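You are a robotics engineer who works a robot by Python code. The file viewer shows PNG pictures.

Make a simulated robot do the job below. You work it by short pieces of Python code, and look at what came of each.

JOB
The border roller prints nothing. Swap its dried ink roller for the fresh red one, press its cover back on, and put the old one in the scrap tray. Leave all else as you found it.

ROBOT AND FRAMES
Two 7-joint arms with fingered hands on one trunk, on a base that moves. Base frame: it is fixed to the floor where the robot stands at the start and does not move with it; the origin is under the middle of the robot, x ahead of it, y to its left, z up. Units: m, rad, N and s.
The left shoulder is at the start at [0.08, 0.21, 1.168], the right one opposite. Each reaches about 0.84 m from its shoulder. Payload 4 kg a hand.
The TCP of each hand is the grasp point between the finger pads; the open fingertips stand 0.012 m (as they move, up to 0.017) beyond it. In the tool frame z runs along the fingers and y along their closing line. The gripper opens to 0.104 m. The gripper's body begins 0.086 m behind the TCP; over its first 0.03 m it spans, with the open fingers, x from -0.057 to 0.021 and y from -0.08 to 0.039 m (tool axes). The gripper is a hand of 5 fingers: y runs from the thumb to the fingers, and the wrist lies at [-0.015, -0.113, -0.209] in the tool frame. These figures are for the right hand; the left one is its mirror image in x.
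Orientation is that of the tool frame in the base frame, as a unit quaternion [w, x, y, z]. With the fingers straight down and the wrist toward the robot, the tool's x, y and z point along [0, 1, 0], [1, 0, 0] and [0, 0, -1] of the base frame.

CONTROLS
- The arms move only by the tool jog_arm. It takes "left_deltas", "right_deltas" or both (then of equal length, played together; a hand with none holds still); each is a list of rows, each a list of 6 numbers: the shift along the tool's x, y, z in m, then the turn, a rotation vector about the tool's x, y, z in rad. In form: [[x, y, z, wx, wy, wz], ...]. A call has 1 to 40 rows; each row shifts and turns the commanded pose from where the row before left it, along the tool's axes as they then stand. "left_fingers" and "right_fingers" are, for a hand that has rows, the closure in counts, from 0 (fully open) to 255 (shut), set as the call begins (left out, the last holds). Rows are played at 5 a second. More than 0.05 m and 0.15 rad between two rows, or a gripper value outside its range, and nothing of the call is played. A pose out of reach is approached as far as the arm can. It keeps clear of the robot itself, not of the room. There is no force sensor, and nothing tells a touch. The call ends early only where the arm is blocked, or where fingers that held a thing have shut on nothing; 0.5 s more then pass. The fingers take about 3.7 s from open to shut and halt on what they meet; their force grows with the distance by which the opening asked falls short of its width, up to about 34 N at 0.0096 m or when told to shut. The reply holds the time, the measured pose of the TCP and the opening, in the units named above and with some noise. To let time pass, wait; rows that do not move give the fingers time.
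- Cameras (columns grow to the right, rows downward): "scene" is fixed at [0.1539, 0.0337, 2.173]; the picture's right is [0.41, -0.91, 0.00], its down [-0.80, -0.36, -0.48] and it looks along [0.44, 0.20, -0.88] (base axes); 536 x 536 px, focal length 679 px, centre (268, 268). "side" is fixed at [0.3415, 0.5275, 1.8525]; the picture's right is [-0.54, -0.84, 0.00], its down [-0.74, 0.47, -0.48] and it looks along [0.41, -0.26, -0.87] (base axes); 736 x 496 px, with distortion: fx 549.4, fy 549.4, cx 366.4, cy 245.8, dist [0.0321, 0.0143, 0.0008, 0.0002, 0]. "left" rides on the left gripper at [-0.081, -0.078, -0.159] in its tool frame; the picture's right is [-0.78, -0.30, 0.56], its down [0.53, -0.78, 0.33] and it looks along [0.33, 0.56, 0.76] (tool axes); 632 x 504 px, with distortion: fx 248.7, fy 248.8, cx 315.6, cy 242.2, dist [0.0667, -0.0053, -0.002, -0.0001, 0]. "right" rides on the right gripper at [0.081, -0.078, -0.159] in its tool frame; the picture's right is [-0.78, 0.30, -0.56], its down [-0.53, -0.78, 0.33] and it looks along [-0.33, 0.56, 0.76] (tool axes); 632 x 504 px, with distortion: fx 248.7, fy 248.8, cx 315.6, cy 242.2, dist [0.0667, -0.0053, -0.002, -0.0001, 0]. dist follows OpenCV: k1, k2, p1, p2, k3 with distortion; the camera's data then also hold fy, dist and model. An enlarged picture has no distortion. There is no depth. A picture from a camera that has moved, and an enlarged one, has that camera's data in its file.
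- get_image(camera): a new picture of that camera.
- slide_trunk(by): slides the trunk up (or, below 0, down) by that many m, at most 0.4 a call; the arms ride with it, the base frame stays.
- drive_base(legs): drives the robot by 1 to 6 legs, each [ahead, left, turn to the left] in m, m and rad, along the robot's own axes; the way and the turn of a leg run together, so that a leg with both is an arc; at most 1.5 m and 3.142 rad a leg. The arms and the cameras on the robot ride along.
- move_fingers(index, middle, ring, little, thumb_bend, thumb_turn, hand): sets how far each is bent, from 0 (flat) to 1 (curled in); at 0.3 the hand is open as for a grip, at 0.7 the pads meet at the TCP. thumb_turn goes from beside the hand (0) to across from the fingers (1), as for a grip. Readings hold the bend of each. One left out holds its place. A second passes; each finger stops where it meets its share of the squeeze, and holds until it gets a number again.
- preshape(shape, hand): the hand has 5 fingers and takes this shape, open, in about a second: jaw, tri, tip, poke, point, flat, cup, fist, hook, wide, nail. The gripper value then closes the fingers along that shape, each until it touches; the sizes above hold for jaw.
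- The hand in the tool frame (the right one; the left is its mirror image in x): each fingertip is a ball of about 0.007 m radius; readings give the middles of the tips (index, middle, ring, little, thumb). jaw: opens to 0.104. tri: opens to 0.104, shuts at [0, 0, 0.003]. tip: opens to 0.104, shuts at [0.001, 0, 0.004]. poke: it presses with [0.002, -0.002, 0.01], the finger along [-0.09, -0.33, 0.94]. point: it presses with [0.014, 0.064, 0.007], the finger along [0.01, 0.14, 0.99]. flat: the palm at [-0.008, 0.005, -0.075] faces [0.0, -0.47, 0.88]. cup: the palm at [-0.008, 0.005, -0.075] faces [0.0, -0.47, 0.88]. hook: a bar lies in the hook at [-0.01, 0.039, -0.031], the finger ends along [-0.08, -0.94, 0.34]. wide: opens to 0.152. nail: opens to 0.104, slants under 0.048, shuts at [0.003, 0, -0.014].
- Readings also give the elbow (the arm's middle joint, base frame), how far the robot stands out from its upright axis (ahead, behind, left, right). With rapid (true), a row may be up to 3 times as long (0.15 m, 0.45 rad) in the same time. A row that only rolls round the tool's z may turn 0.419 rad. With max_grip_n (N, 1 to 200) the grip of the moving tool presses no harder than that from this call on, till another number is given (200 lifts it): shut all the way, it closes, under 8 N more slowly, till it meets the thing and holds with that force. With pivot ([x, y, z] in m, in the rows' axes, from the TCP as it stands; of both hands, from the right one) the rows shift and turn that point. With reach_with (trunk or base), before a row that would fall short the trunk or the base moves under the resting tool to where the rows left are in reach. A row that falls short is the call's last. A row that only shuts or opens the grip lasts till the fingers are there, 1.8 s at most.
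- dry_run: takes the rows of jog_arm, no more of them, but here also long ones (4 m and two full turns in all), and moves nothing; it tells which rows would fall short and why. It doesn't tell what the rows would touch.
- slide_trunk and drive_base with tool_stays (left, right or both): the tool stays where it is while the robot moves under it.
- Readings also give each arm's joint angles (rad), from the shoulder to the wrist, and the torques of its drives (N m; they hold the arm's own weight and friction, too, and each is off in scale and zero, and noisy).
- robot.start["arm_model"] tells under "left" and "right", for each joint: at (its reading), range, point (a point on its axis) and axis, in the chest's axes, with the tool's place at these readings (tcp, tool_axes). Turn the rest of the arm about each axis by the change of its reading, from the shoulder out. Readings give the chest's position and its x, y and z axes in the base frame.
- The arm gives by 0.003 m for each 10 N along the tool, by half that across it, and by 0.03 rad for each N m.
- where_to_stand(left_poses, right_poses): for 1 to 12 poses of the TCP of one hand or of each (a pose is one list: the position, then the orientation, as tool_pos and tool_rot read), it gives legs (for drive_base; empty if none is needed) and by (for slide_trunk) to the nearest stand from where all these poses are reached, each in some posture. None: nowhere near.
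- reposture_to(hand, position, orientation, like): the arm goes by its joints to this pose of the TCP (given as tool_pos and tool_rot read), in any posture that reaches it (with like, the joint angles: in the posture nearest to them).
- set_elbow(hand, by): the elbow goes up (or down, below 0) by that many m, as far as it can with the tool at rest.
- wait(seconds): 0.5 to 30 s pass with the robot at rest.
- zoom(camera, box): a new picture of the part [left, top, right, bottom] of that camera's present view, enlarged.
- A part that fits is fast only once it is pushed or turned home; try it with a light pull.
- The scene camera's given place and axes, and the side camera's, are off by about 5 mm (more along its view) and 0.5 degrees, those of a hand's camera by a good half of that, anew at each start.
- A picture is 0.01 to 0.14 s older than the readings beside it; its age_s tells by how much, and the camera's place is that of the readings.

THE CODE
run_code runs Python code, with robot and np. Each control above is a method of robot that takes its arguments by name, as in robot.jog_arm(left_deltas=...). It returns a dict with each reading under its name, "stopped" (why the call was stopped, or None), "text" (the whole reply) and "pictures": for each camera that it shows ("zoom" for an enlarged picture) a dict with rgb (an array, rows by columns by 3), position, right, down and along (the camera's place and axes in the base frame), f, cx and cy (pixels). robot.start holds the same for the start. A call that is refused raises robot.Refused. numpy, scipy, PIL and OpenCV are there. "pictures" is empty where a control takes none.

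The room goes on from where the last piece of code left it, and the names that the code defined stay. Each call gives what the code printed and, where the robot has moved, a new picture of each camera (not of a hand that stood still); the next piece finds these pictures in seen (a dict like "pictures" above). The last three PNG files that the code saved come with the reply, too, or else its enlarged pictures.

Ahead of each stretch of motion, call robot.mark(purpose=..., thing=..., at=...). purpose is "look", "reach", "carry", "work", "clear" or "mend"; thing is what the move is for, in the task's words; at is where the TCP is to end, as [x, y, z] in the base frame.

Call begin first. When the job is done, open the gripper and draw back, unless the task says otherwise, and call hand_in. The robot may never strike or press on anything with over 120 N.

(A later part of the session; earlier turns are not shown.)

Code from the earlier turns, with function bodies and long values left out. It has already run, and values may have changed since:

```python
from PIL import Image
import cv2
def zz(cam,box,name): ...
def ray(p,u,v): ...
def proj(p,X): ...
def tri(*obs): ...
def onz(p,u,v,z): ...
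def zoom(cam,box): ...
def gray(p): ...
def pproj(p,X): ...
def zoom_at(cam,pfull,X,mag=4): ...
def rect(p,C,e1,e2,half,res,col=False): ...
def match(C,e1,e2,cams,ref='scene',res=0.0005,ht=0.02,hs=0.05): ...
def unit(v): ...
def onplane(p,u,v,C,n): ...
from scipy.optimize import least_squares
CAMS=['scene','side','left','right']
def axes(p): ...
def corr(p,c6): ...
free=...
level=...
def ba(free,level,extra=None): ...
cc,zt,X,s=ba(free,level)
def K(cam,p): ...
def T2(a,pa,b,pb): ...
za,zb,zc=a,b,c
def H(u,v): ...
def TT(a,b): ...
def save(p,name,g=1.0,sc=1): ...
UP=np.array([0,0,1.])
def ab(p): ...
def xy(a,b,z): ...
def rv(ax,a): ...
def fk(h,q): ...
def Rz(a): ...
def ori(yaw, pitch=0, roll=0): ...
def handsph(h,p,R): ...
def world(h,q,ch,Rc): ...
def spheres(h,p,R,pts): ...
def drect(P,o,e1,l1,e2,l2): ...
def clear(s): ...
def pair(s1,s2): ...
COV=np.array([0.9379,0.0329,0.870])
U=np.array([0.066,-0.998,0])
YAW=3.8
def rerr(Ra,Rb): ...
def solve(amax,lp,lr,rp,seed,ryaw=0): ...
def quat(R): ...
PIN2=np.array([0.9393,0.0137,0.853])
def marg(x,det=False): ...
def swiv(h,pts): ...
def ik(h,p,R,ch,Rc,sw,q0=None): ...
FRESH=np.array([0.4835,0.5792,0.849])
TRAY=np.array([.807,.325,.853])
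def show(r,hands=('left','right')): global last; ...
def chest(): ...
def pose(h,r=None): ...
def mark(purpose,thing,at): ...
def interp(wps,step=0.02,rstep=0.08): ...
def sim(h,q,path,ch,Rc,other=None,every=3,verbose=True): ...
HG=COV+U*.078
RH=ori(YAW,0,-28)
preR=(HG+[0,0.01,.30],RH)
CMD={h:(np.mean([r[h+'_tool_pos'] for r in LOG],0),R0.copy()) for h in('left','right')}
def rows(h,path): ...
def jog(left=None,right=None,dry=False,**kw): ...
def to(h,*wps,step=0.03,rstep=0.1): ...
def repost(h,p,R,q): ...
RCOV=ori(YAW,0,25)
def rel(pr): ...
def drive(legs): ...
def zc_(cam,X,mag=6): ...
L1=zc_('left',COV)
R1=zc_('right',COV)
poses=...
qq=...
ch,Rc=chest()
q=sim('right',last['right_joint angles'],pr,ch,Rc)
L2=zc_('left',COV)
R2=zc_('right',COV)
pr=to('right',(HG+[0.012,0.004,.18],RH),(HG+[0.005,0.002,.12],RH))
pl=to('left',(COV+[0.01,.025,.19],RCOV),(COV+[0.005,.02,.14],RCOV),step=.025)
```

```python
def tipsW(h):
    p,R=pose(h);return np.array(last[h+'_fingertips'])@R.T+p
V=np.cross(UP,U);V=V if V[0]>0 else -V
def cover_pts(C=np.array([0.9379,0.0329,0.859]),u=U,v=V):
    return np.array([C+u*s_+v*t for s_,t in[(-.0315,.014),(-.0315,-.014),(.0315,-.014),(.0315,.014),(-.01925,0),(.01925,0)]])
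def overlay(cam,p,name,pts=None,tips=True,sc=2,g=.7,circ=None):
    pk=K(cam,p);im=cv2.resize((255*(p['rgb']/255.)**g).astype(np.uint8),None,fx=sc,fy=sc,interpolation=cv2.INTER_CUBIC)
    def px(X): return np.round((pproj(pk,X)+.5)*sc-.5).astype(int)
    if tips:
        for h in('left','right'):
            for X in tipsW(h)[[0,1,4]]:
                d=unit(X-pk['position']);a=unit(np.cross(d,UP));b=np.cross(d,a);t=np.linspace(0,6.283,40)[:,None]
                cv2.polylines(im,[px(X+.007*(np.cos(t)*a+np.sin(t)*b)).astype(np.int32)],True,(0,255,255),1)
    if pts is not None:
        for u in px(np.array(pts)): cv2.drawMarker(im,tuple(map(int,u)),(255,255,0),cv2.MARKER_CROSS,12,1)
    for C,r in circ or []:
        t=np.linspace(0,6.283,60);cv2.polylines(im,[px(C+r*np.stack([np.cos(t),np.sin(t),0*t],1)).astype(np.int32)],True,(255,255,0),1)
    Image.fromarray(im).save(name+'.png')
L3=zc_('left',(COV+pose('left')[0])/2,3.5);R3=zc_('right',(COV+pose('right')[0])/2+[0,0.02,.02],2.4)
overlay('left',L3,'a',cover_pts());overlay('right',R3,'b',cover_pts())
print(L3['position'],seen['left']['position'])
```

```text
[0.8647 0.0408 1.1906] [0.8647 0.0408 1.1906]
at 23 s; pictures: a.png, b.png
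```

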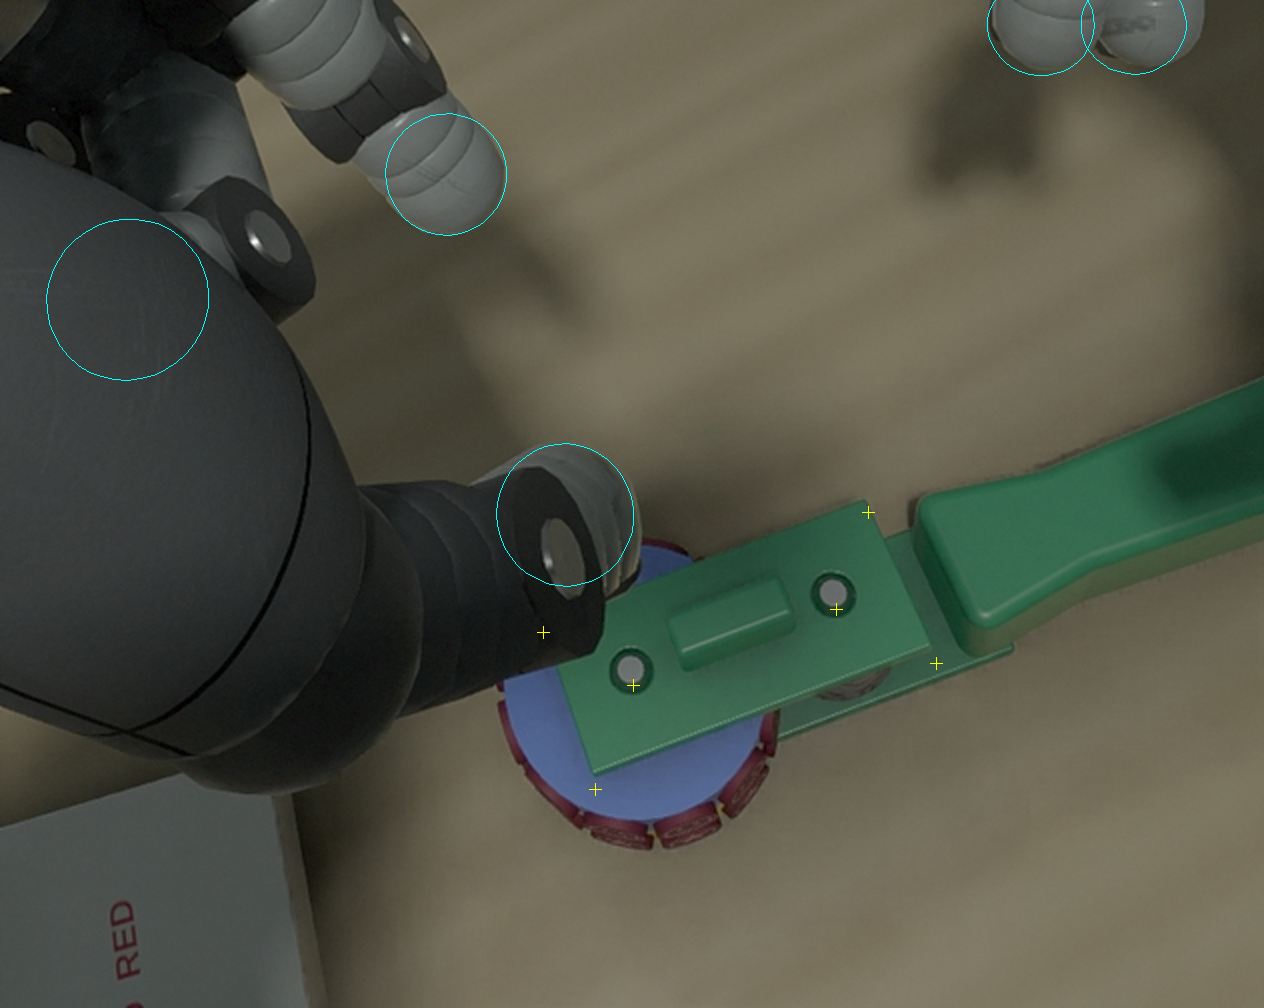

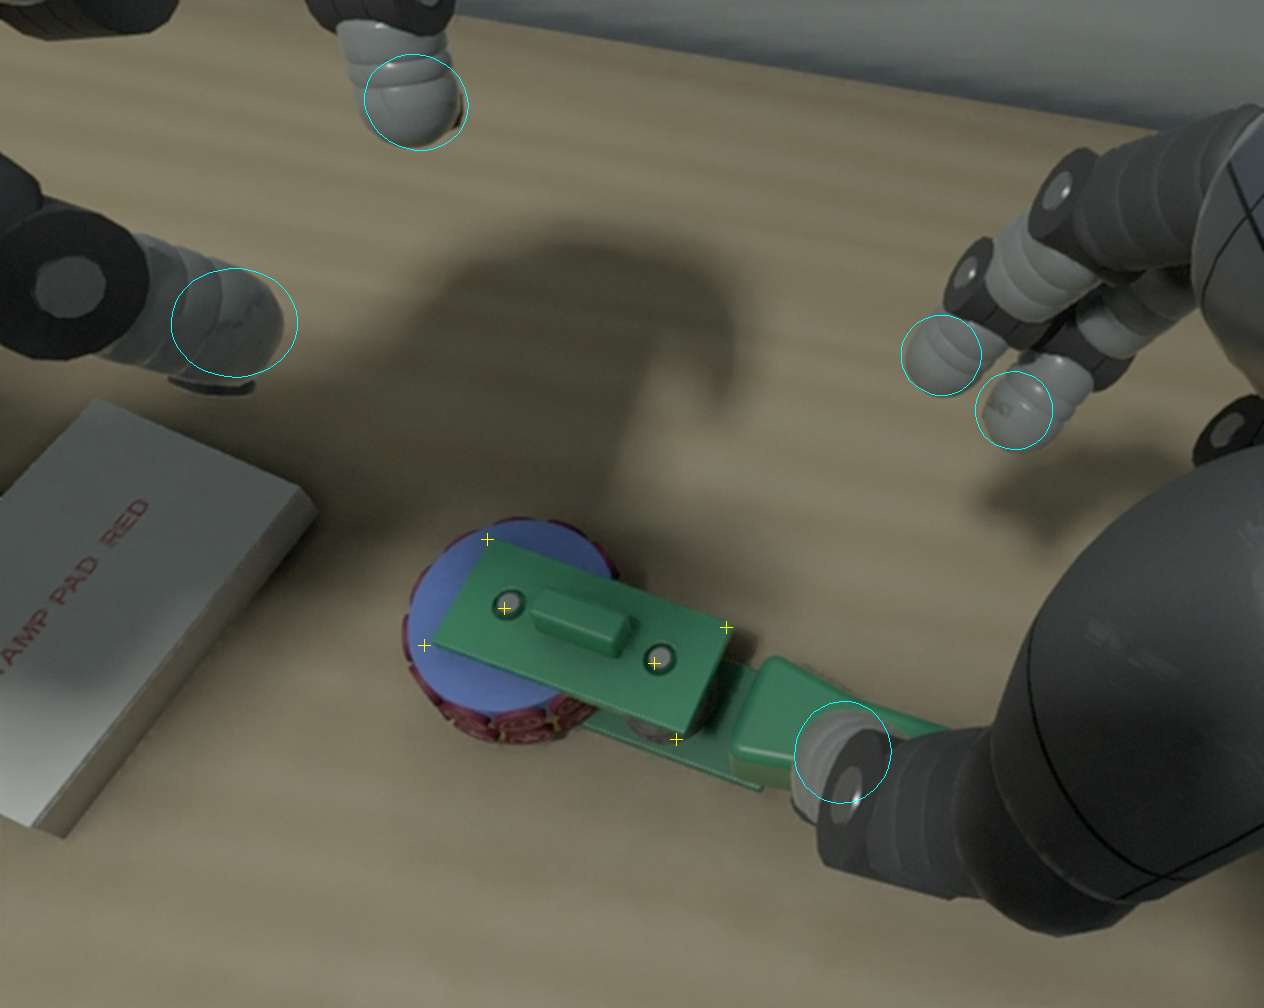

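```python
obs=[('left',L1,[H(533,562),H(745,483)]),('right',R1,[H(538,496),H(750,570)]),('left',L2,[(242,274),(376,223)]),('right',R2,[(257,231),(388.5,281.5)]),('left',L3,[H(630,668),H(833,592)]),('right',R3,[H(509,602),H(660,656)])]
for cam,p,uv in obs:
    a,b=[onz(K(cam,p),*u,.8601) for u in uv];print(cam,(a+b)/2,np.linalg.norm(a-b),np.degrees(np.arctan2(b[0]-a[0],a[1]-b[1])))
for i in(0,1): print(tri(*[(K(c,p),*uv[i]) for c,p,uv in obs]))
for cam,p,uvs in(('left',L2,[(520,133),(632,85),(632,177),(545,208)]),('right',R2,[(560,306),(632,332),(632,424),(540,385)])):
    print([((onz(K(cam,p),*u,.849)-COV)@np.stack([U,V],1)).round(4) for u in uvs])
```

```text
left [0.939  0.0331 0.8601] 0.03849738397723543 4.12695985096681
right [0.9396 0.0301 0.8601] 0.03862812158425492 4.094348602485031
left [0.9415 0.0326 0.8601] 0.03882422054660454 3.9707889366673044
right [0.9397 0.0321 0.8601] 0.038604374717561125 3.624159293959072
left [0.9406 0.0326 0.8601] 0.0386251307533748 3.9853847273051
right [0.9396 0.0322 0.8601] 0.0385905101423499 4.232402646563865
(array([0.9396, 0.0518, 0.8564]), array([0.0006, 0.0016, 0.0009, 0.0008, 0.0005, 0.0011]))
(array([0.9423, 0.0129, 0.8565]), array([0.0008, 0.0016, 0.0009, 0.0011, 0.0005, 0.0009]))
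[array([0.0691, 0.013 ]), array([0.1037, 0.0144]), array([ 0.091 , -0.0067]), array([ 0.0656, -0.0062])]
[array([0.0669, 0.0121]), array([0.0881, 0.0124]), array([ 0.0952, -0.0084]), array([ 0.0683, -0.0076])]
at 23 s; pictures: none, as the robot has not moved
```

```python
YAW=4.0;U=np.array([np.sin(np.radians(YAW)),-np.cos(np.radians(YAW)),0]);V=np.array([np.cos(np.radians(YAW)),np.sin(np.radians(YAW)),0])
COV=np.array([0.9404,0.0324,0.870]);HG=COV+U*.078;HG[2]=.841;RH=ori(YAW,0,-28);RCOV=ori(YAW,0,25)
mark('reach','cover and handle of the border roller',COV+[0,0,.022])
_=jog(left=to('left',(COV+[0,.004,.05],RCOV),(COV+[0,0,.022],RCOV),step=.02),right=to('right',(HG+[0,0,.04],RH),(HG+[0,0,.008],RH),step=.02))
L4=zc_('left',COV+U*.04,2.2);R4=zc_('right',COV+U*.04,2.2)
overlay('left',L4,'a',cover_pts(COV-[0,0,.011]));overlay('right',R4,'b',cover_pts(COV-[0,0,.011]))
```

```text
t 25.0 stopped None chest [0.4104, 0.0615, 1.3775] base [0.4066, 0.0623, -0.116]
left [0.9407, 0.032, 0.8925] w 0.0249 q [0.522, 0.993, -2.056, 1.323, 0.115, -0.653, 2.089] sw 88 {'card': 0.043, 'card2': 0.23, 'wall': 0.237, 'back': 0.165} 
   tq [0.55, 11.56, 4.38, 3.16, -0.63, 0.01, -0.04] bend [0.58, 0.93, 0.95, 0.96, 0.6, 1.0]
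right [0.9448, -0.047, 0.8481] w 0.0525 q [-0.286, 0.34, 0.304, 0.977, 0.607, -0.796, -0.374] sw -8 {'card': 0.033, 'card2': 0.491, 'wall': 0.038, 'back': 0.2} 
   tq [-0.27, 8.31, -0.42, 6.38, 0.45, 0.41, -0.03] bend [0.49, 0.5, 0.95, 0.96, 0.5, 1.0]
   err left [ 0.3 -0.4  0.5] [-0.18 -0.1   0.09] tips [[0.0002, 0.021, 0.0041], [0.0087, -0.0033, -0.0464], [0.0001, -0.0212, 0.0038]]
   err right [-1.  -1.6 -0.9] [-0.07  0.1  -0.05] tips [[0.0092, 0.0336, 0.0034], [-0.0086, 0.0334, 0.0048], [0.0006, -0.0337, 0.0036]]
   TEXT ["left joints allow a turn about the tool's z of: [2.269, -2.269]", "right joints allow a turn about the tool's z of: [1.92, -0.873]"]
at 25 s; pictures: scene, right, left, side, a.png, b.png
```

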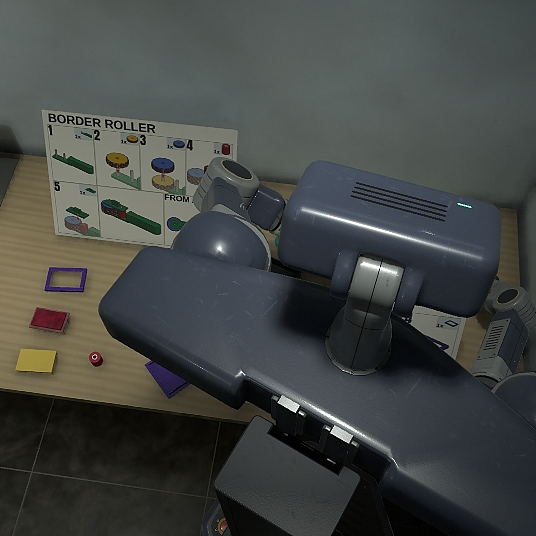

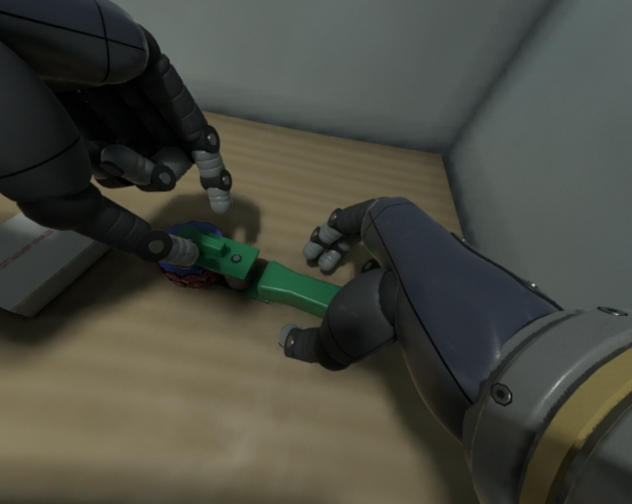

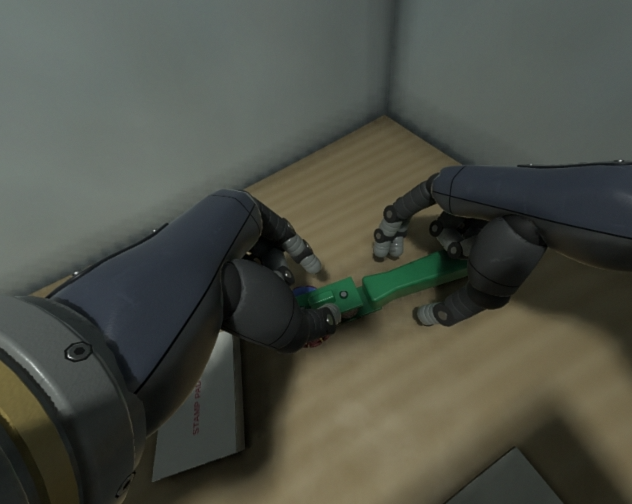

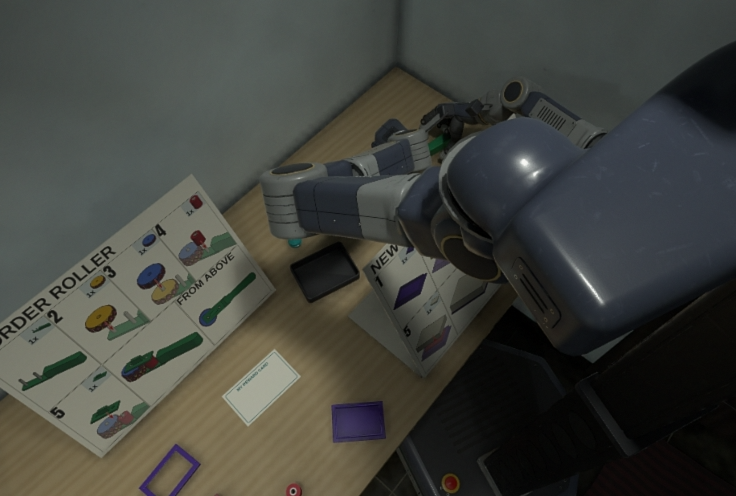

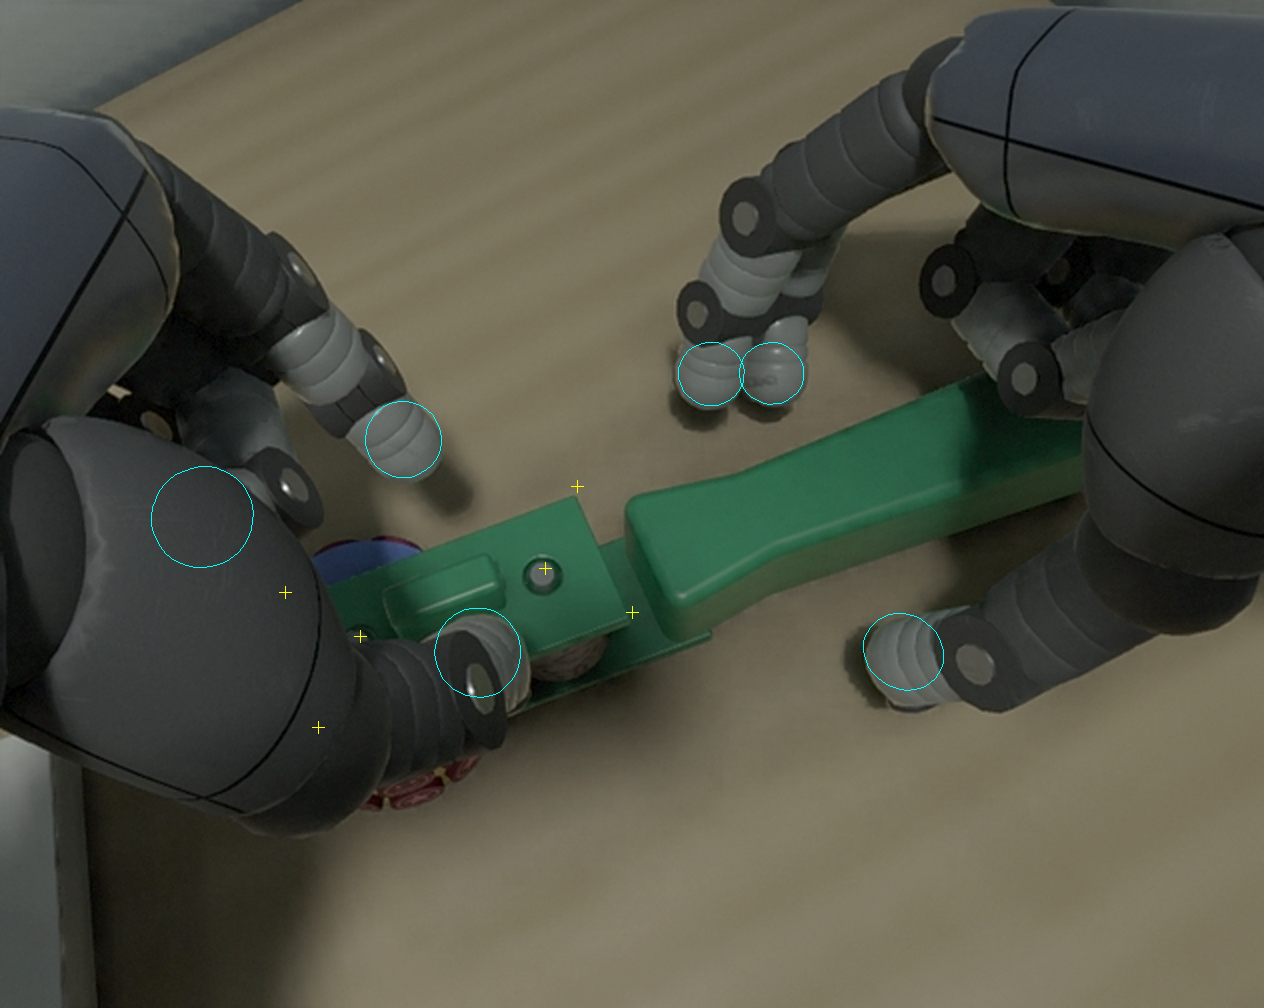

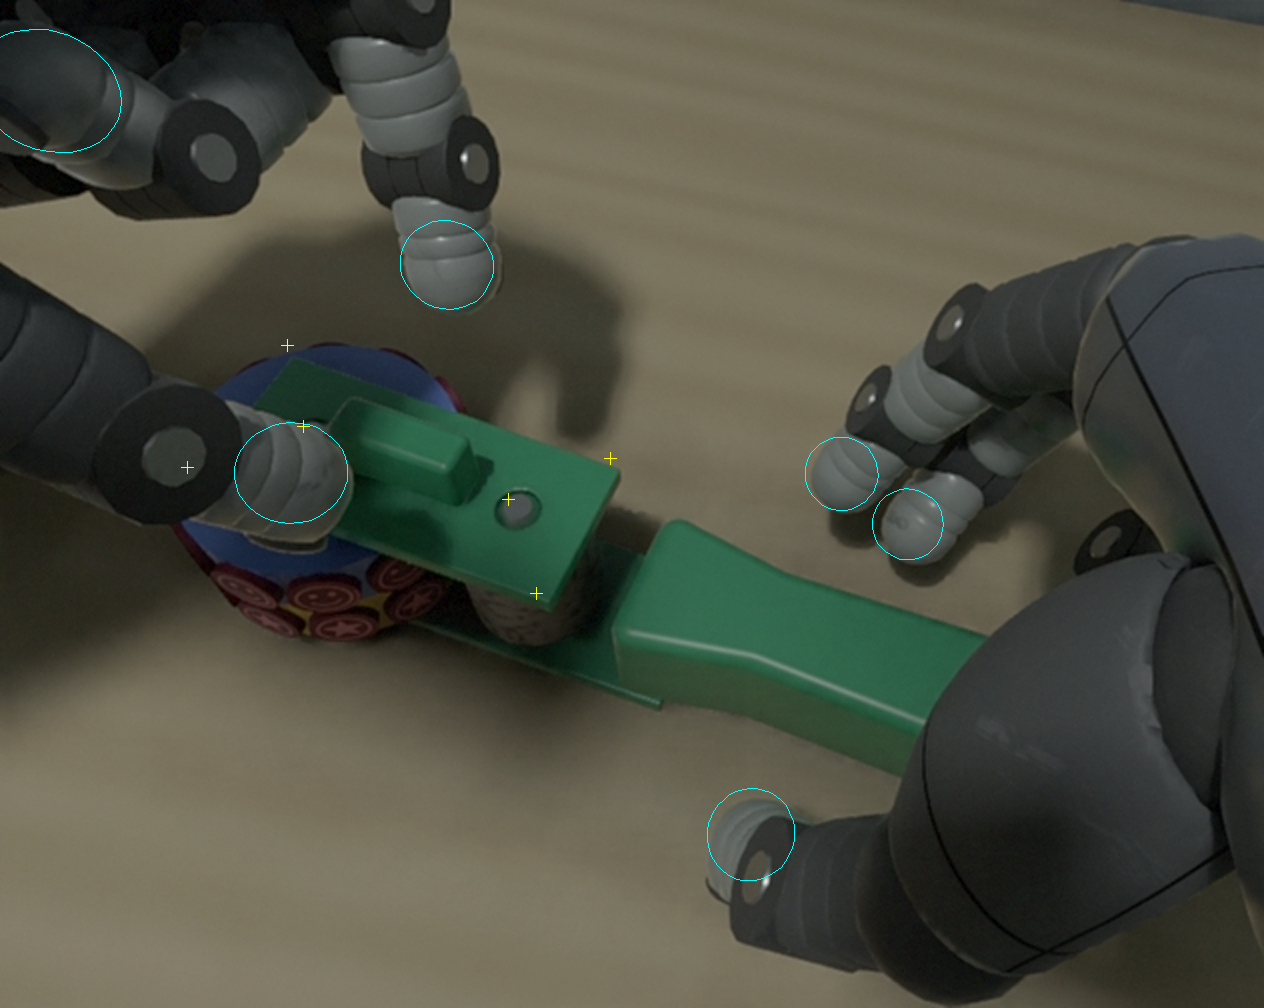

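```python
OB=[] # (point id, cam, picture, u, v)
for i,m in enumerate(free[:-3]+[free[-1]]):
    for c,p,u,v in m: OB.append(('f%d'%i,c,p,u,v))
FRESHID='f%d'%i
for i,m in enumerate(level):
    for c,p,u,v in m: OB.append(('t%d'%i,c,p,u,v))
for c,p,uv in obs+[('scene',za,[H(381,526),H(688,618)]),('side',zb,[H(581,506),H(847,342)])]:
    OB+=[('pin1',c,p,*uv[0]),('pin2',c,p,*uv[1])]
OB+=[('pin2','left',L4,*H(542,573)),('pin2','right',R4,*H(515,506))]
OB+=[('cFR','scene',za,*H(810,562)),('cFR','side',zb,*H(853,220)),('cFR','left',L1,*H(784,396)),('cFR','right',R1,*H(844,529)),('cFR','left',L3,*H(865,500)),('cFR','right',R3,*H(733,627)),('cFR','left',L4,*H(576,494)),('cFR','right',R4,*H(620,468))]
OB+=[('bp','scene',za,*H(854,903)),('bp','side',zb,*H(1103,460)),('bp','left',L1,*H(949,566)),('bp','right',R1,*H(879,769)),('bp','left',L3,*H(1014,648)),('bp','right',R3,*H(762,787)),('bp','left',L4,*H(711,634)),('bp','right',R4,*H(661,704))]
TIPOB=[('left',L3,H(446,174),[0.0002,0.021,0.0041]),('left',L4,H(402,440),[0.0002,0.021,0.0041]),('right',R3,H(945,355),[0.0092,0.0336,0.0034]),('right',R3,H(1020,409),[-0.0086,0.0334,0.0048])]
# nominal camera pose in the tool frame
CT={}
for h,p in(('left',L4),('right',R4)):
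    a,B=pose(h);CT[h]=(B.T@(p['position']-a),B.T@axes(p));print(CT[h][0])
def ba2(OB,TIPOB):
    ids=sorted({o[0] for o in OB});shots=sorted({(o[1],tuple(o[2]['position'])) for o in OB if o[1] in('left','right')})
    X0=np.array([tri(*[(K(o[1],o[2]),o[3],o[4]) for o in OB if o[0]==i])[0] for i in ids])
    pi=np.array([ids.index(o[0]) for o in OB]);ci=np.array([CAMS.index(o[1]) for o in OB]);si=np.array([shots.index((o[1],tuple(o[2]['position']))) if o[1] in('left','right') else -1 for o in OB])
    O=np.array([o[2]['position'] for o in OB]);M=np.array([axes(o[2]) for o in OB]);Dd=np.array([axes(o[2]).T@ray(o[2],o[3],o[4])[1] for o in OB]);sg=np.where(ci<2,.0003,.0008)[:,None]
    lv=[i for i,k in enumerate(ids) if k[0]=='t'];ns=len(shots)
    pri=np.array([[.004,.004,.007,.007,.007,.007]]*2+[[.0024,.0024,.004,.004,.004,.004]]*2)
    tp=[(CAMS.index(h),CT[h][1].T@(np.array(t)-CT[h][0]),axes(p).T@ray(p,*uv)[1]) for h,p,uv,t in TIPOB]
    def res(x):
        c=x[:24].reshape(4,6);sh=np.vstack([x[25:25+6*ns].reshape(-1,6),np.zeros(6)]);X=x[25+6*ns:].reshape(-1,3)
        v=X[pi]-O-sh[si,:3];v=v-np.cross(sh[si,3:],v);v=np.einsum('nij,ni->nj',M,v)-c[ci,:3];v=v-np.cross(c[ci,3:],v);v/=np.linalg.norm(v,axis=1)[:,None]
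        r=[((v-Dd)/sg).ravel(),(X[lv,2]-x[24])/.0007,(c/pri).ravel(),(sh/([.0007]*3+[.002]*3)).ravel()]
        for k,t,d in tp: w=t-c[k,:3];r.append((unit(w-np.cross(c[k,3:],w))-d)/.003)
        return np.concatenate(r)
    s=least_squares(res,np.r_[cc.ravel(),zt,np.zeros(6*ns),X0.ravel()],loss='soft_l1',f_scale=2)
    return s.x[:24].reshape(4,6),s.x[24],dict(zip(ids,s.x[25+6*ns:].reshape(-1,3))),dict(zip(shots,s.x[25:25+6*ns].reshape(-1,6))),s.cost
cc2,zt2,PT,SH,cost=ba2(OB,TIPOB);print(cc2,zt2,cost,{k:PT[k] for k in('pin1','pin2','cFR','bp',FRESHID)})
for k,v in SH.items(): print(k[0],np.array(k[1]),v*1000)
CC=dict(zip(CAMS,cc2))
print(tri((K('left',L4),*H(542,573)),(K('right',R4),*H(515,506))),onz(K('left',L4),*H(542,573),PT['pin2'][2]),onz(K('right',R4),*H(515,506),PT['pin2'][2]))
print(tipsW('left')[[0,4]],tipsW('right')[[0,1,4]])
```

```text
[-0.0826 -0.0791 -0.1592]
[ 0.0815 -0.079  -0.1613]
[[ 0.0022 -0.0011 -0.0008  0.0047 -0.0029  0.0044]
 [-0.0018  0.0013  0.0072  0.0001  0.0023  0.0042]
 [-0.0005  0.0028  0.0038  0.0013  0.0022  0.001 ]
 [ 0.0019 -0.0005  0.0015  0.0016 -0.0001 -0.0025]] 0.8210214757335977 52.50448197707845 {'pin1': array([0.9398, 0.0522, 0.8574]), 'pin2': array([0.9423, 0.0136, 0.8576]), 'cFR': array([0.9568, 0.0021, 0.8563]), 'bp': array([ 0.9313, -0.0182,  0.8248]), 'f23': array([0.4854, 0.5811, 0.8461])}
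left [0.3768 0.1396 1.1242] [-0.0679  0.2343 -0.3484 -0.0031  0.0982 -1.1631]
left [0.7254 0.0398 1.3293] [ 0.1359 -0.0834  0.1121 -0.5339 -0.8681  0.0424]
left [0.862  0.0194 1.0716] [ 0.1309 -0.3295  0.0097 -1.1214 -0.5187  0.2972]
left [0.8647 0.0408 1.1906] [-0.4272  0.0972 -0.1658  0.3792  0.9415  0.2219]
left [0.8954 0.0754 1.33  ] [-0.4965  0.1025 -0.0854  0.4442  2.0679 -0.1945]
right [ 0.4353 -0.1351  1.1184] [ 0.0509 -0.333   0.4473 -0.7052 -0.3662  0.8084]
right [ 0.7313 -0.0552  1.328 ] [ 0.0166  0.3232  0.1111  1.4421 -0.153   0.3327]
right [ 0.8666 -0.056   1.0289] [ 0.2983  0.8544 -0.1159  1.5563 -0.0379 -0.1668]
right [ 0.8692 -0.0502  1.1497] [ 0.1827 -0.472   0.1199 -1.316  -0.3427 -0.1797]
right [ 0.9009 -0.0185  1.3279] [ 0.0608 -0.3048 -0.0223 -1.2106 -0.2259 -0.0478]
(array([0.9433, 0.014 , 0.8541]), array([0.0001, 0.0001])) [0.942  0.0141 0.8576] [0.9418 0.0125 0.8576]
[[0.9618 0.0319 0.8887]
 [0.9197 0.029  0.889 ]] [[ 0.9777 -0.035   0.8493]
 [ 0.9785 -0.05    0.8398]
 [ 0.911  -0.0471  0.8453]]
at 25 s; pictures: none, as the robot has not moved
```

```python
ZT=0.821
CEN=np.array([0.9409,0.0331,0.8565])
HG=CEN+U*.078+[.0006,0,0];HG[2]=.839
GC=CEN-U*.0017;GC[2]=.868
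mark('reach','border roller handle and cover',GC)
pl=to('left',(GC,RCOV),step=.009)
_=jog(left=pl+[pl[-1]]*4,right=to('right',(HG,RH),step=.006),right_fingers=255,max_grip_n=28)
L5=zc_('left',COV+U*.04,2.2);R5=zc_('right',COV+U*.04,2.2)
overlay('left',L5,'a',cover_pts(CEN));overlay('right',R5,'b',cover_pts(CEN))
```

```text
t 26.9 stopped None chest [0.4104, 0.0615, 1.3775] base [0.4066, 0.0623, -0.116]
left [0.9405, 0.0332, 0.8683] w 0.0249 q [0.513, 0.93, -2.044, 1.239, 0.056, -0.604, 2.096] sw 86 {'card': 0.041, 'card2': 0.231, 'wall': 0.239, 'back': 0.163} 
   tq [0.22, 11.11, 3.97, 3.08, -0.57, 0.11, -0.03] bend [0.58, 0.93, 0.95, 0.96, 0.6, 1.0]
right [0.9456, -0.0464, 0.8406] w 0.0202 q [-0.281, 0.353, 0.304, 0.929, 0.628, -0.764, -0.41] sw -8 {'card': 0.032, 'card2': 0.488, 'wall': 0.039, 'back': 0.198} 
   tq [0.13, 8.3, -0.13, 6.42, 0.49, 0.35, -0.09] bend [0.63, 0.64, 0.97, 0.98, 0.61, 1.0]
   err left [-0.3 -1.6  0.3] [-0.18 -0.1   0.09] tips [[0.0002, 0.021, 0.0041], [0.0087, -0.0033, -0.0464], [0.0001, -0.0212, 0.0038]]
   err right [-1.3 -1.7  1.6] [-0.07  0.1  -0.05] tips [[0.0082, 0.0155, 0.0043], [-0.0106, 0.0159, 0.0044], [0.0002, -0.019, 0.0021]]
   TEXT ["left joints allow a turn about the tool's z of: [1.92, -2.094]", "right joints allow a turn about the tool's z of: [1.92, -0.873]"]
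at 27 s; pictures: scene, right, left, side, a.png, b.png
```

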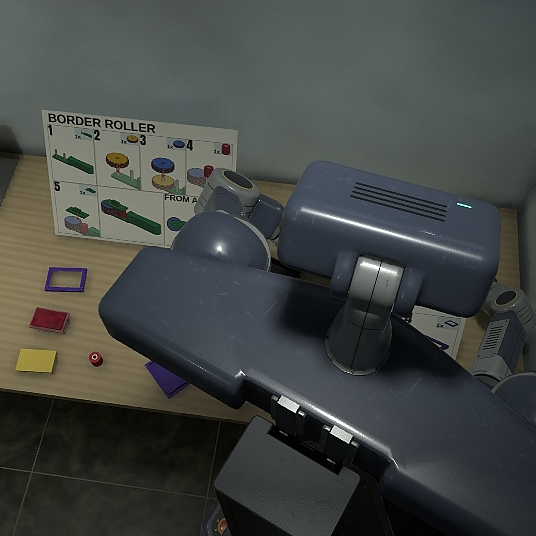

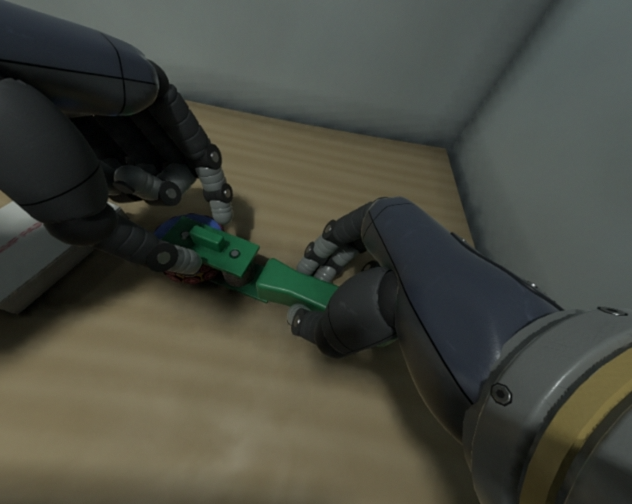

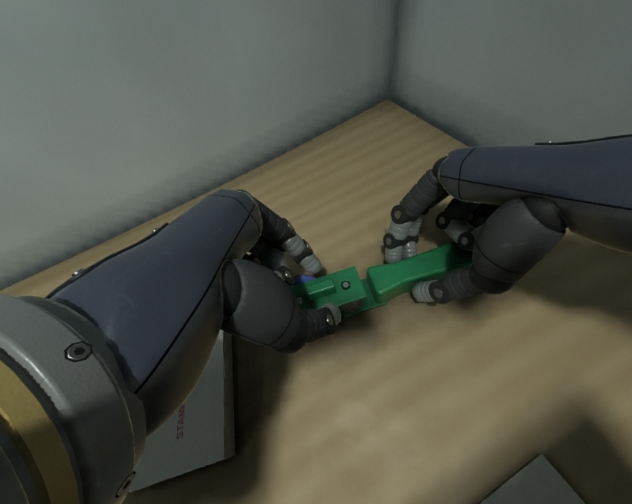

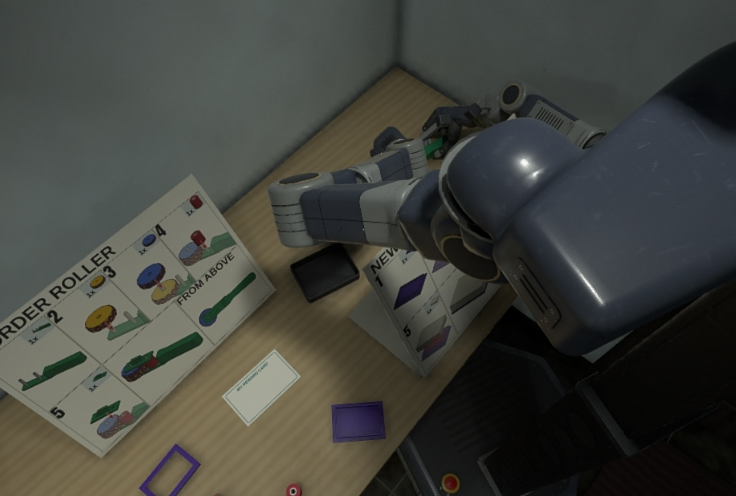

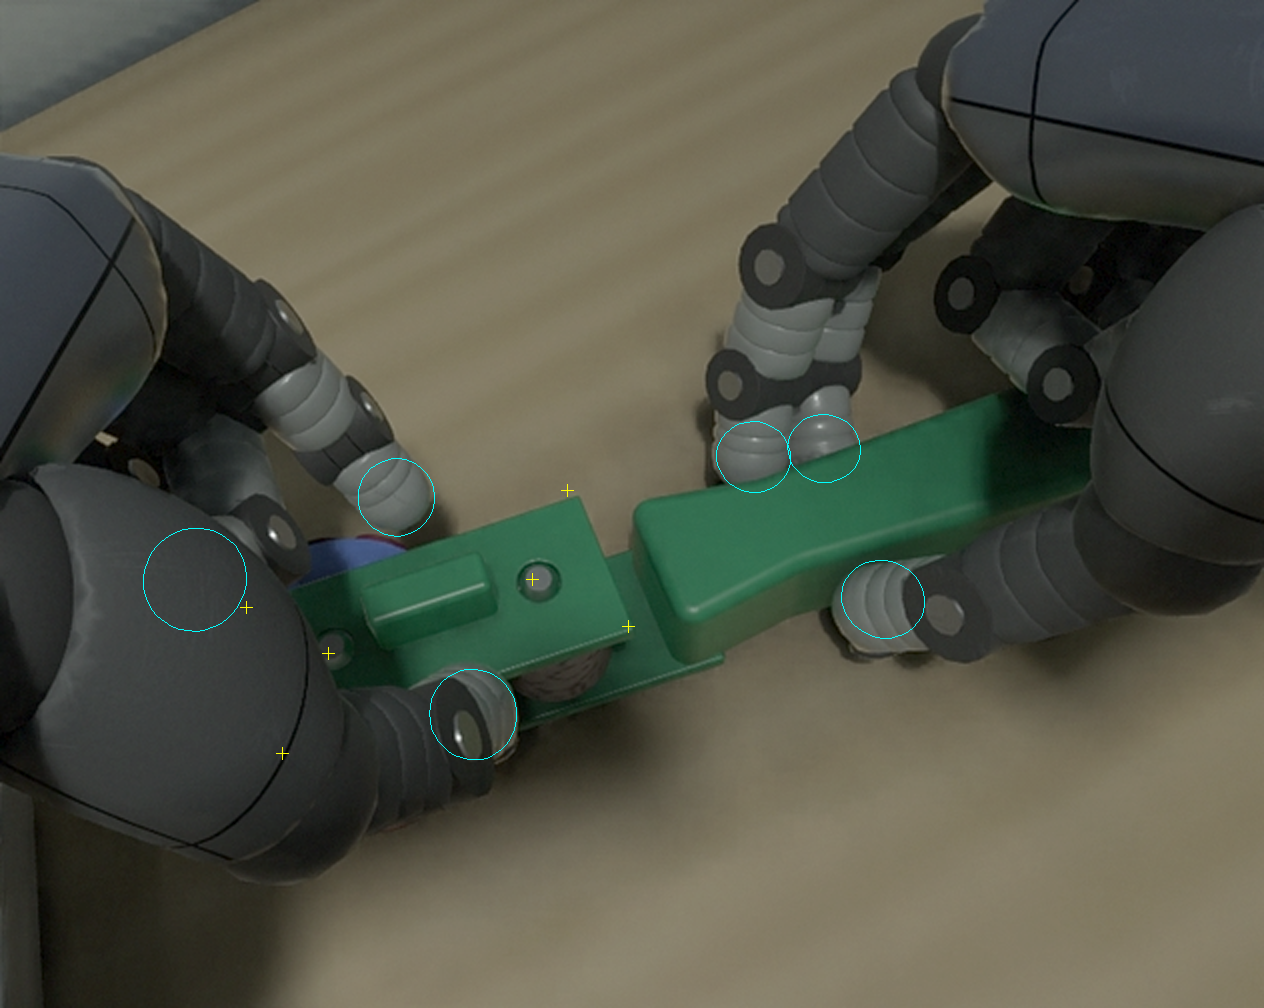

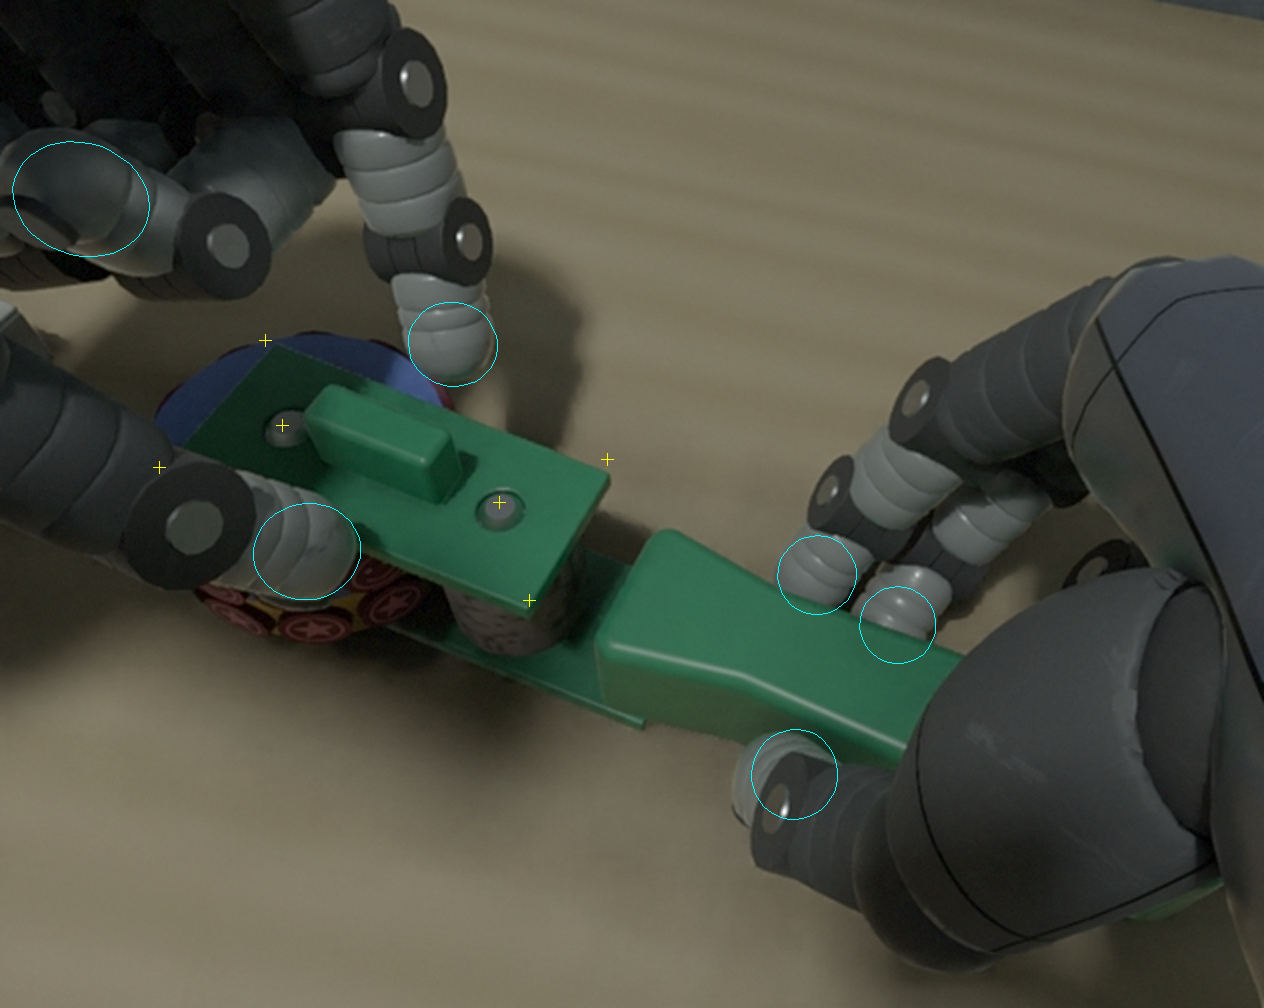

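```python
RBOX=[145,195,282,304]
REF_R=zoom('right',RBOX)
mark('reach','cover',GC)
_=jog(left=[(GC+[0,-.0003,0],RCOV)]*5,right=[(HG-[0,0,.002],RH)],left_fingers=255,max_grip_n=24)
LBOX=[275,245,401,345]
L6=zoom('left',LBOX);R6=zoom('right',RBOX)
overlay('left',L6,'a',cover_pts(CEN));overlay('right',R6,'b',cover_pts(CEN))
```

```text
t 28.4 stopped None chest [0.4115, 0.062, 1.3781] base [0.4065, 0.0623, -0.116]
left [0.9407, 0.0328, 0.8684] w 0.0 q [0.511, 0.93, -2.042, 1.237, 0.058, -0.604, 2.096] sw 86 {'card': 0.043, 'card2': 0.23, 'wall': 0.238, 'back': 0.162} 
   tq [0.6, 10.43, 4.09, 3.36, -0.66, 0.04, -0.01] bend [0.68, 0.96, 0.98, 0.99, 0.68, 1.0]
right [0.946, -0.046, 0.8403] w 0.0176 q [-0.281, 0.356, 0.304, 0.922, 0.634, -0.763, -0.415] sw -8 {'card': 0.031, 'card2': 0.487, 'wall': 0.039, 'back': 0.196} 
   tq [0.14, 6.98, -0.17, 4.88, 0.06, 0.52, -0.11] bend [0.63, 0.64, 1.0, 1.0, 0.61, 1.0]
   err left [-0.1 -1.7  0.4] [-0.18 -0.1   0.09] tips [[-0.001, 0.0065, 0.0047], [0.009, -0.0031, -0.0519], [-0.0002, -0.0108, 0.0028]]
   err right [-0.9 -1.3  3.3] [-0.09  0.04  0.19] tips [[0.0082, 0.0155, 0.0043], [-0.0106, 0.0159, 0.0044], [0.0002, -0.019, 0.0021]]
   TEXT ["left joints allow a turn about the tool's z of: [1.92, -2.094]", "right joints allow a turn about the tool's z of: [1.92, -0.873]"]
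at 28 s; pictures: scene, left, side, a.png, b.png
```

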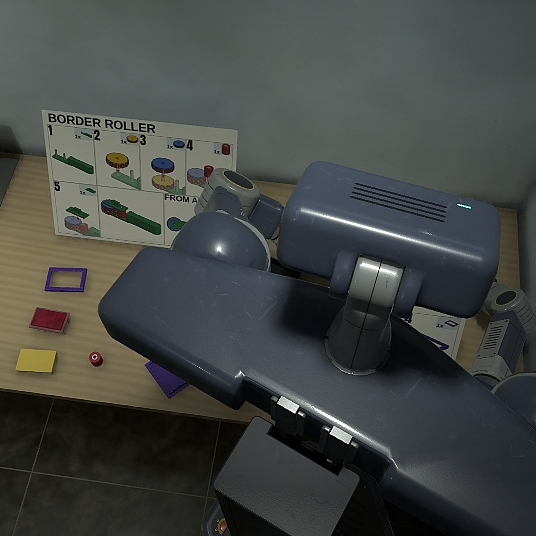

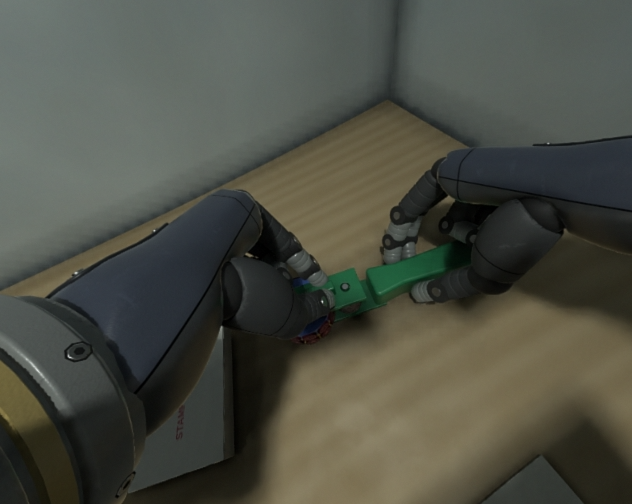

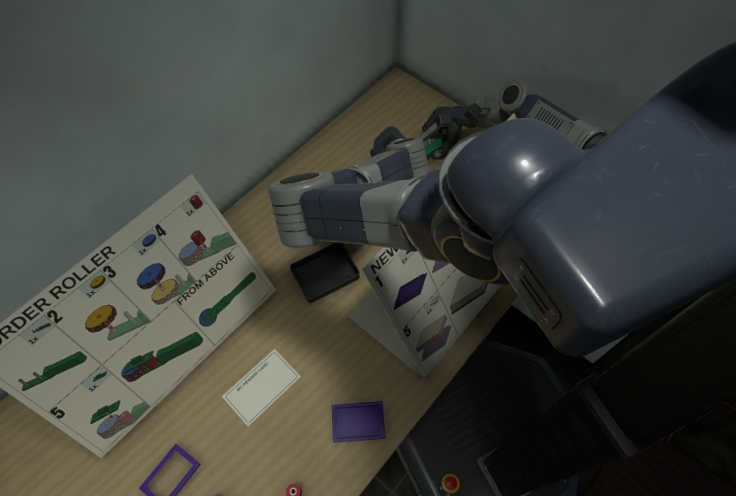

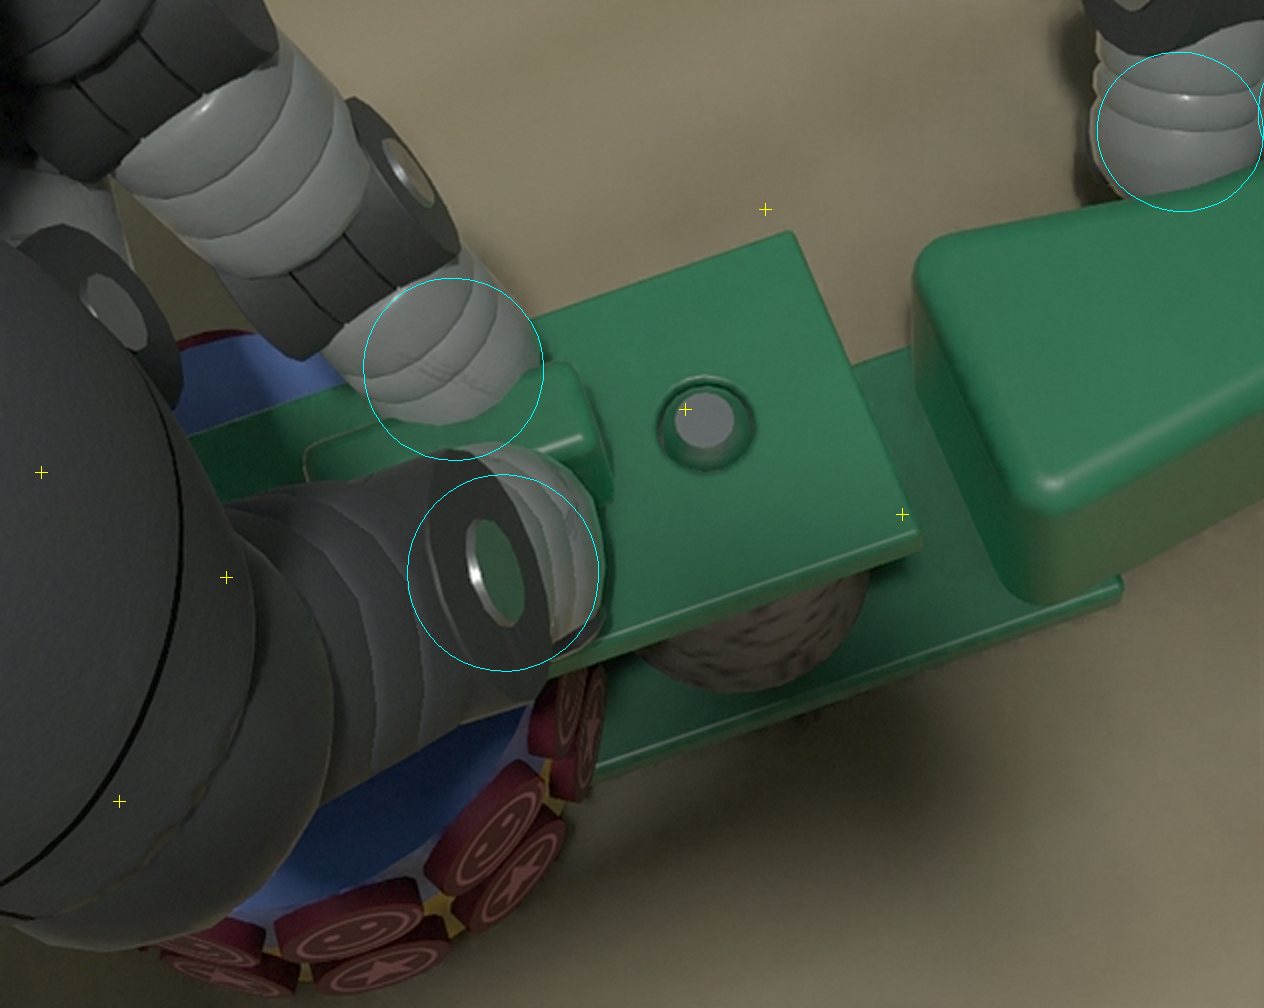

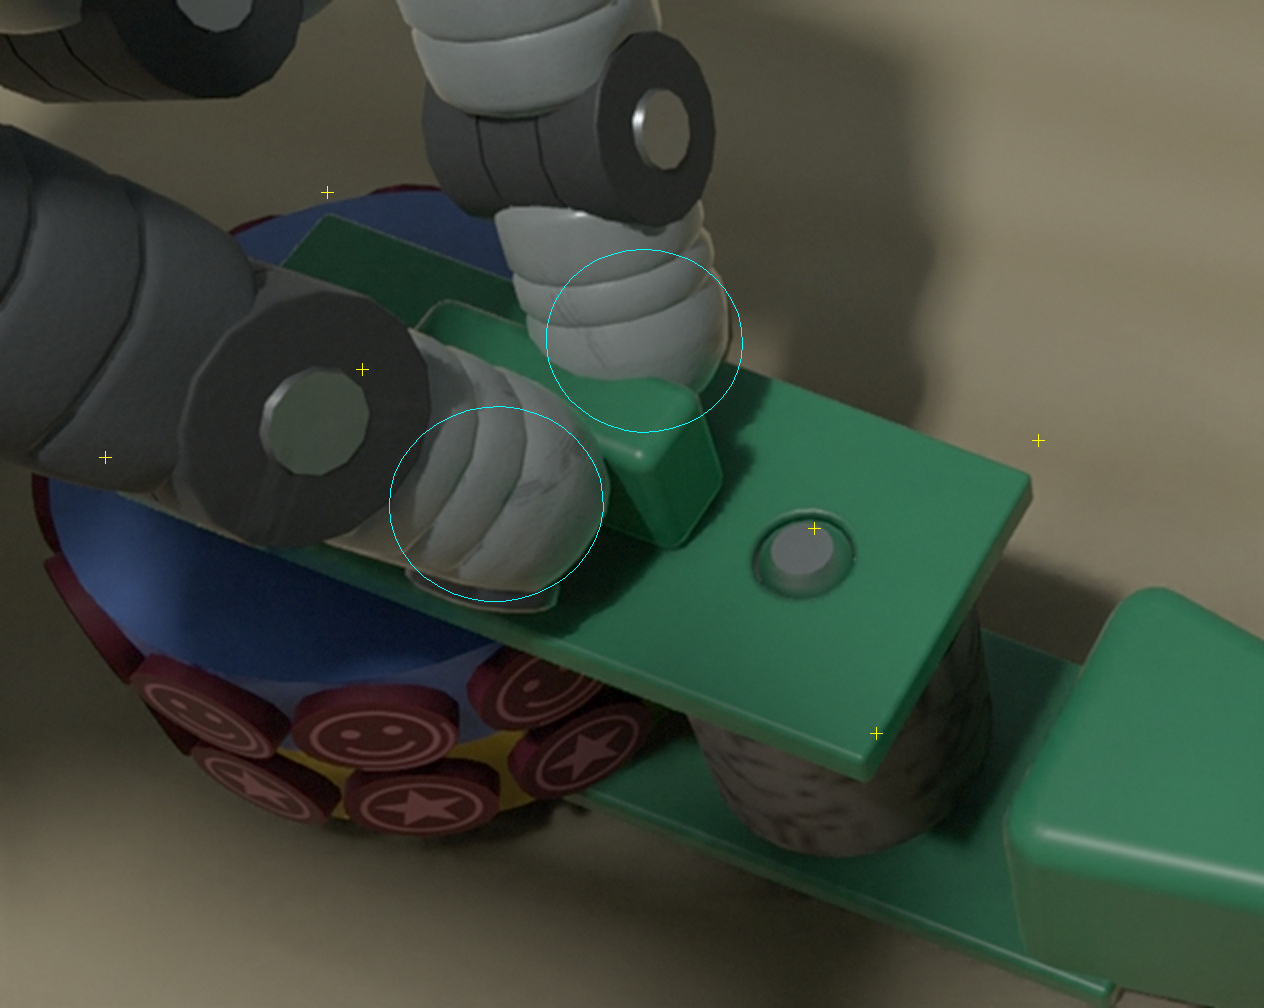

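```python
G0=CMD['left'][0].copy()
mark('work','cover',G0+[0,0,.016])
_=jog(left=[(G0+[0,0,z],RCOV) for z in(.001,.003,.005,.007,.009,.011,.013,.016)],right=[(HG-[0,0,z],RH) for z in(.0035,.005)])
L7=zoom('left',LBOX);R7=zoom('right',RBOX)
overlay('left',L7,'a',cover_pts(CEN));overlay('right',R7,'b',cover_pts(CEN))
```

```text
t 30.5 stopped None chest [0.4119, 0.0628, 1.3786] base [0.4065, 0.0623, -0.116]
left [0.9407, 0.0344, 0.8852] w 0.0 q [0.52, 0.977, -2.058, 1.292, 0.096, -0.63, 2.096] sw 88 {'card': 0.049, 'card2': 0.229, 'wall': 0.239, 'back': 0.16} 
   tq [0.21, 10.77, 4.24, 2.79, -0.58, 0.18, -0.02] bend [0.67, 1.0, 1.0, 1.0, 0.68, 1.0]
right [0.9451, -0.0467, 0.8379] w 0.0176 q [-0.278, 0.36, 0.304, 0.909, 0.639, -0.757, -0.424] sw -8 {'card': 0.031, 'card2': 0.487, 'wall': 0.039, 'back': 0.194} 
   tq [0.13, 6.0, -0.32, 4.09, -0.42, 0.37, -0.2] bend [0.63, 0.64, 1.0, 1.0, 0.6, 1.0]
   err left [-0.1 -0.1  1.2] [-0.18 -0.1   0.09] tips [[-0.0014, 0.0072, 0.0047], [0.0089, -0.0017, -0.0579], [0.001, -0.0087, 0.0015]]
   err right [-1.8 -2.   3.9] [ 0.01 -0.02  0.09] tips [[0.0082, 0.0155, 0.0043], [-0.0086, 0.0148, 0.0039], [0.0002, -0.019, 0.0021]]
   TEXT ["left joints allow a turn about the tool's z of: [2.094, -2.269]", "right joints allow a turn about the tool's z of: [1.745, -0.873]"]
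at 30 s; pictures: scene, left, side, a.png, b.png
```

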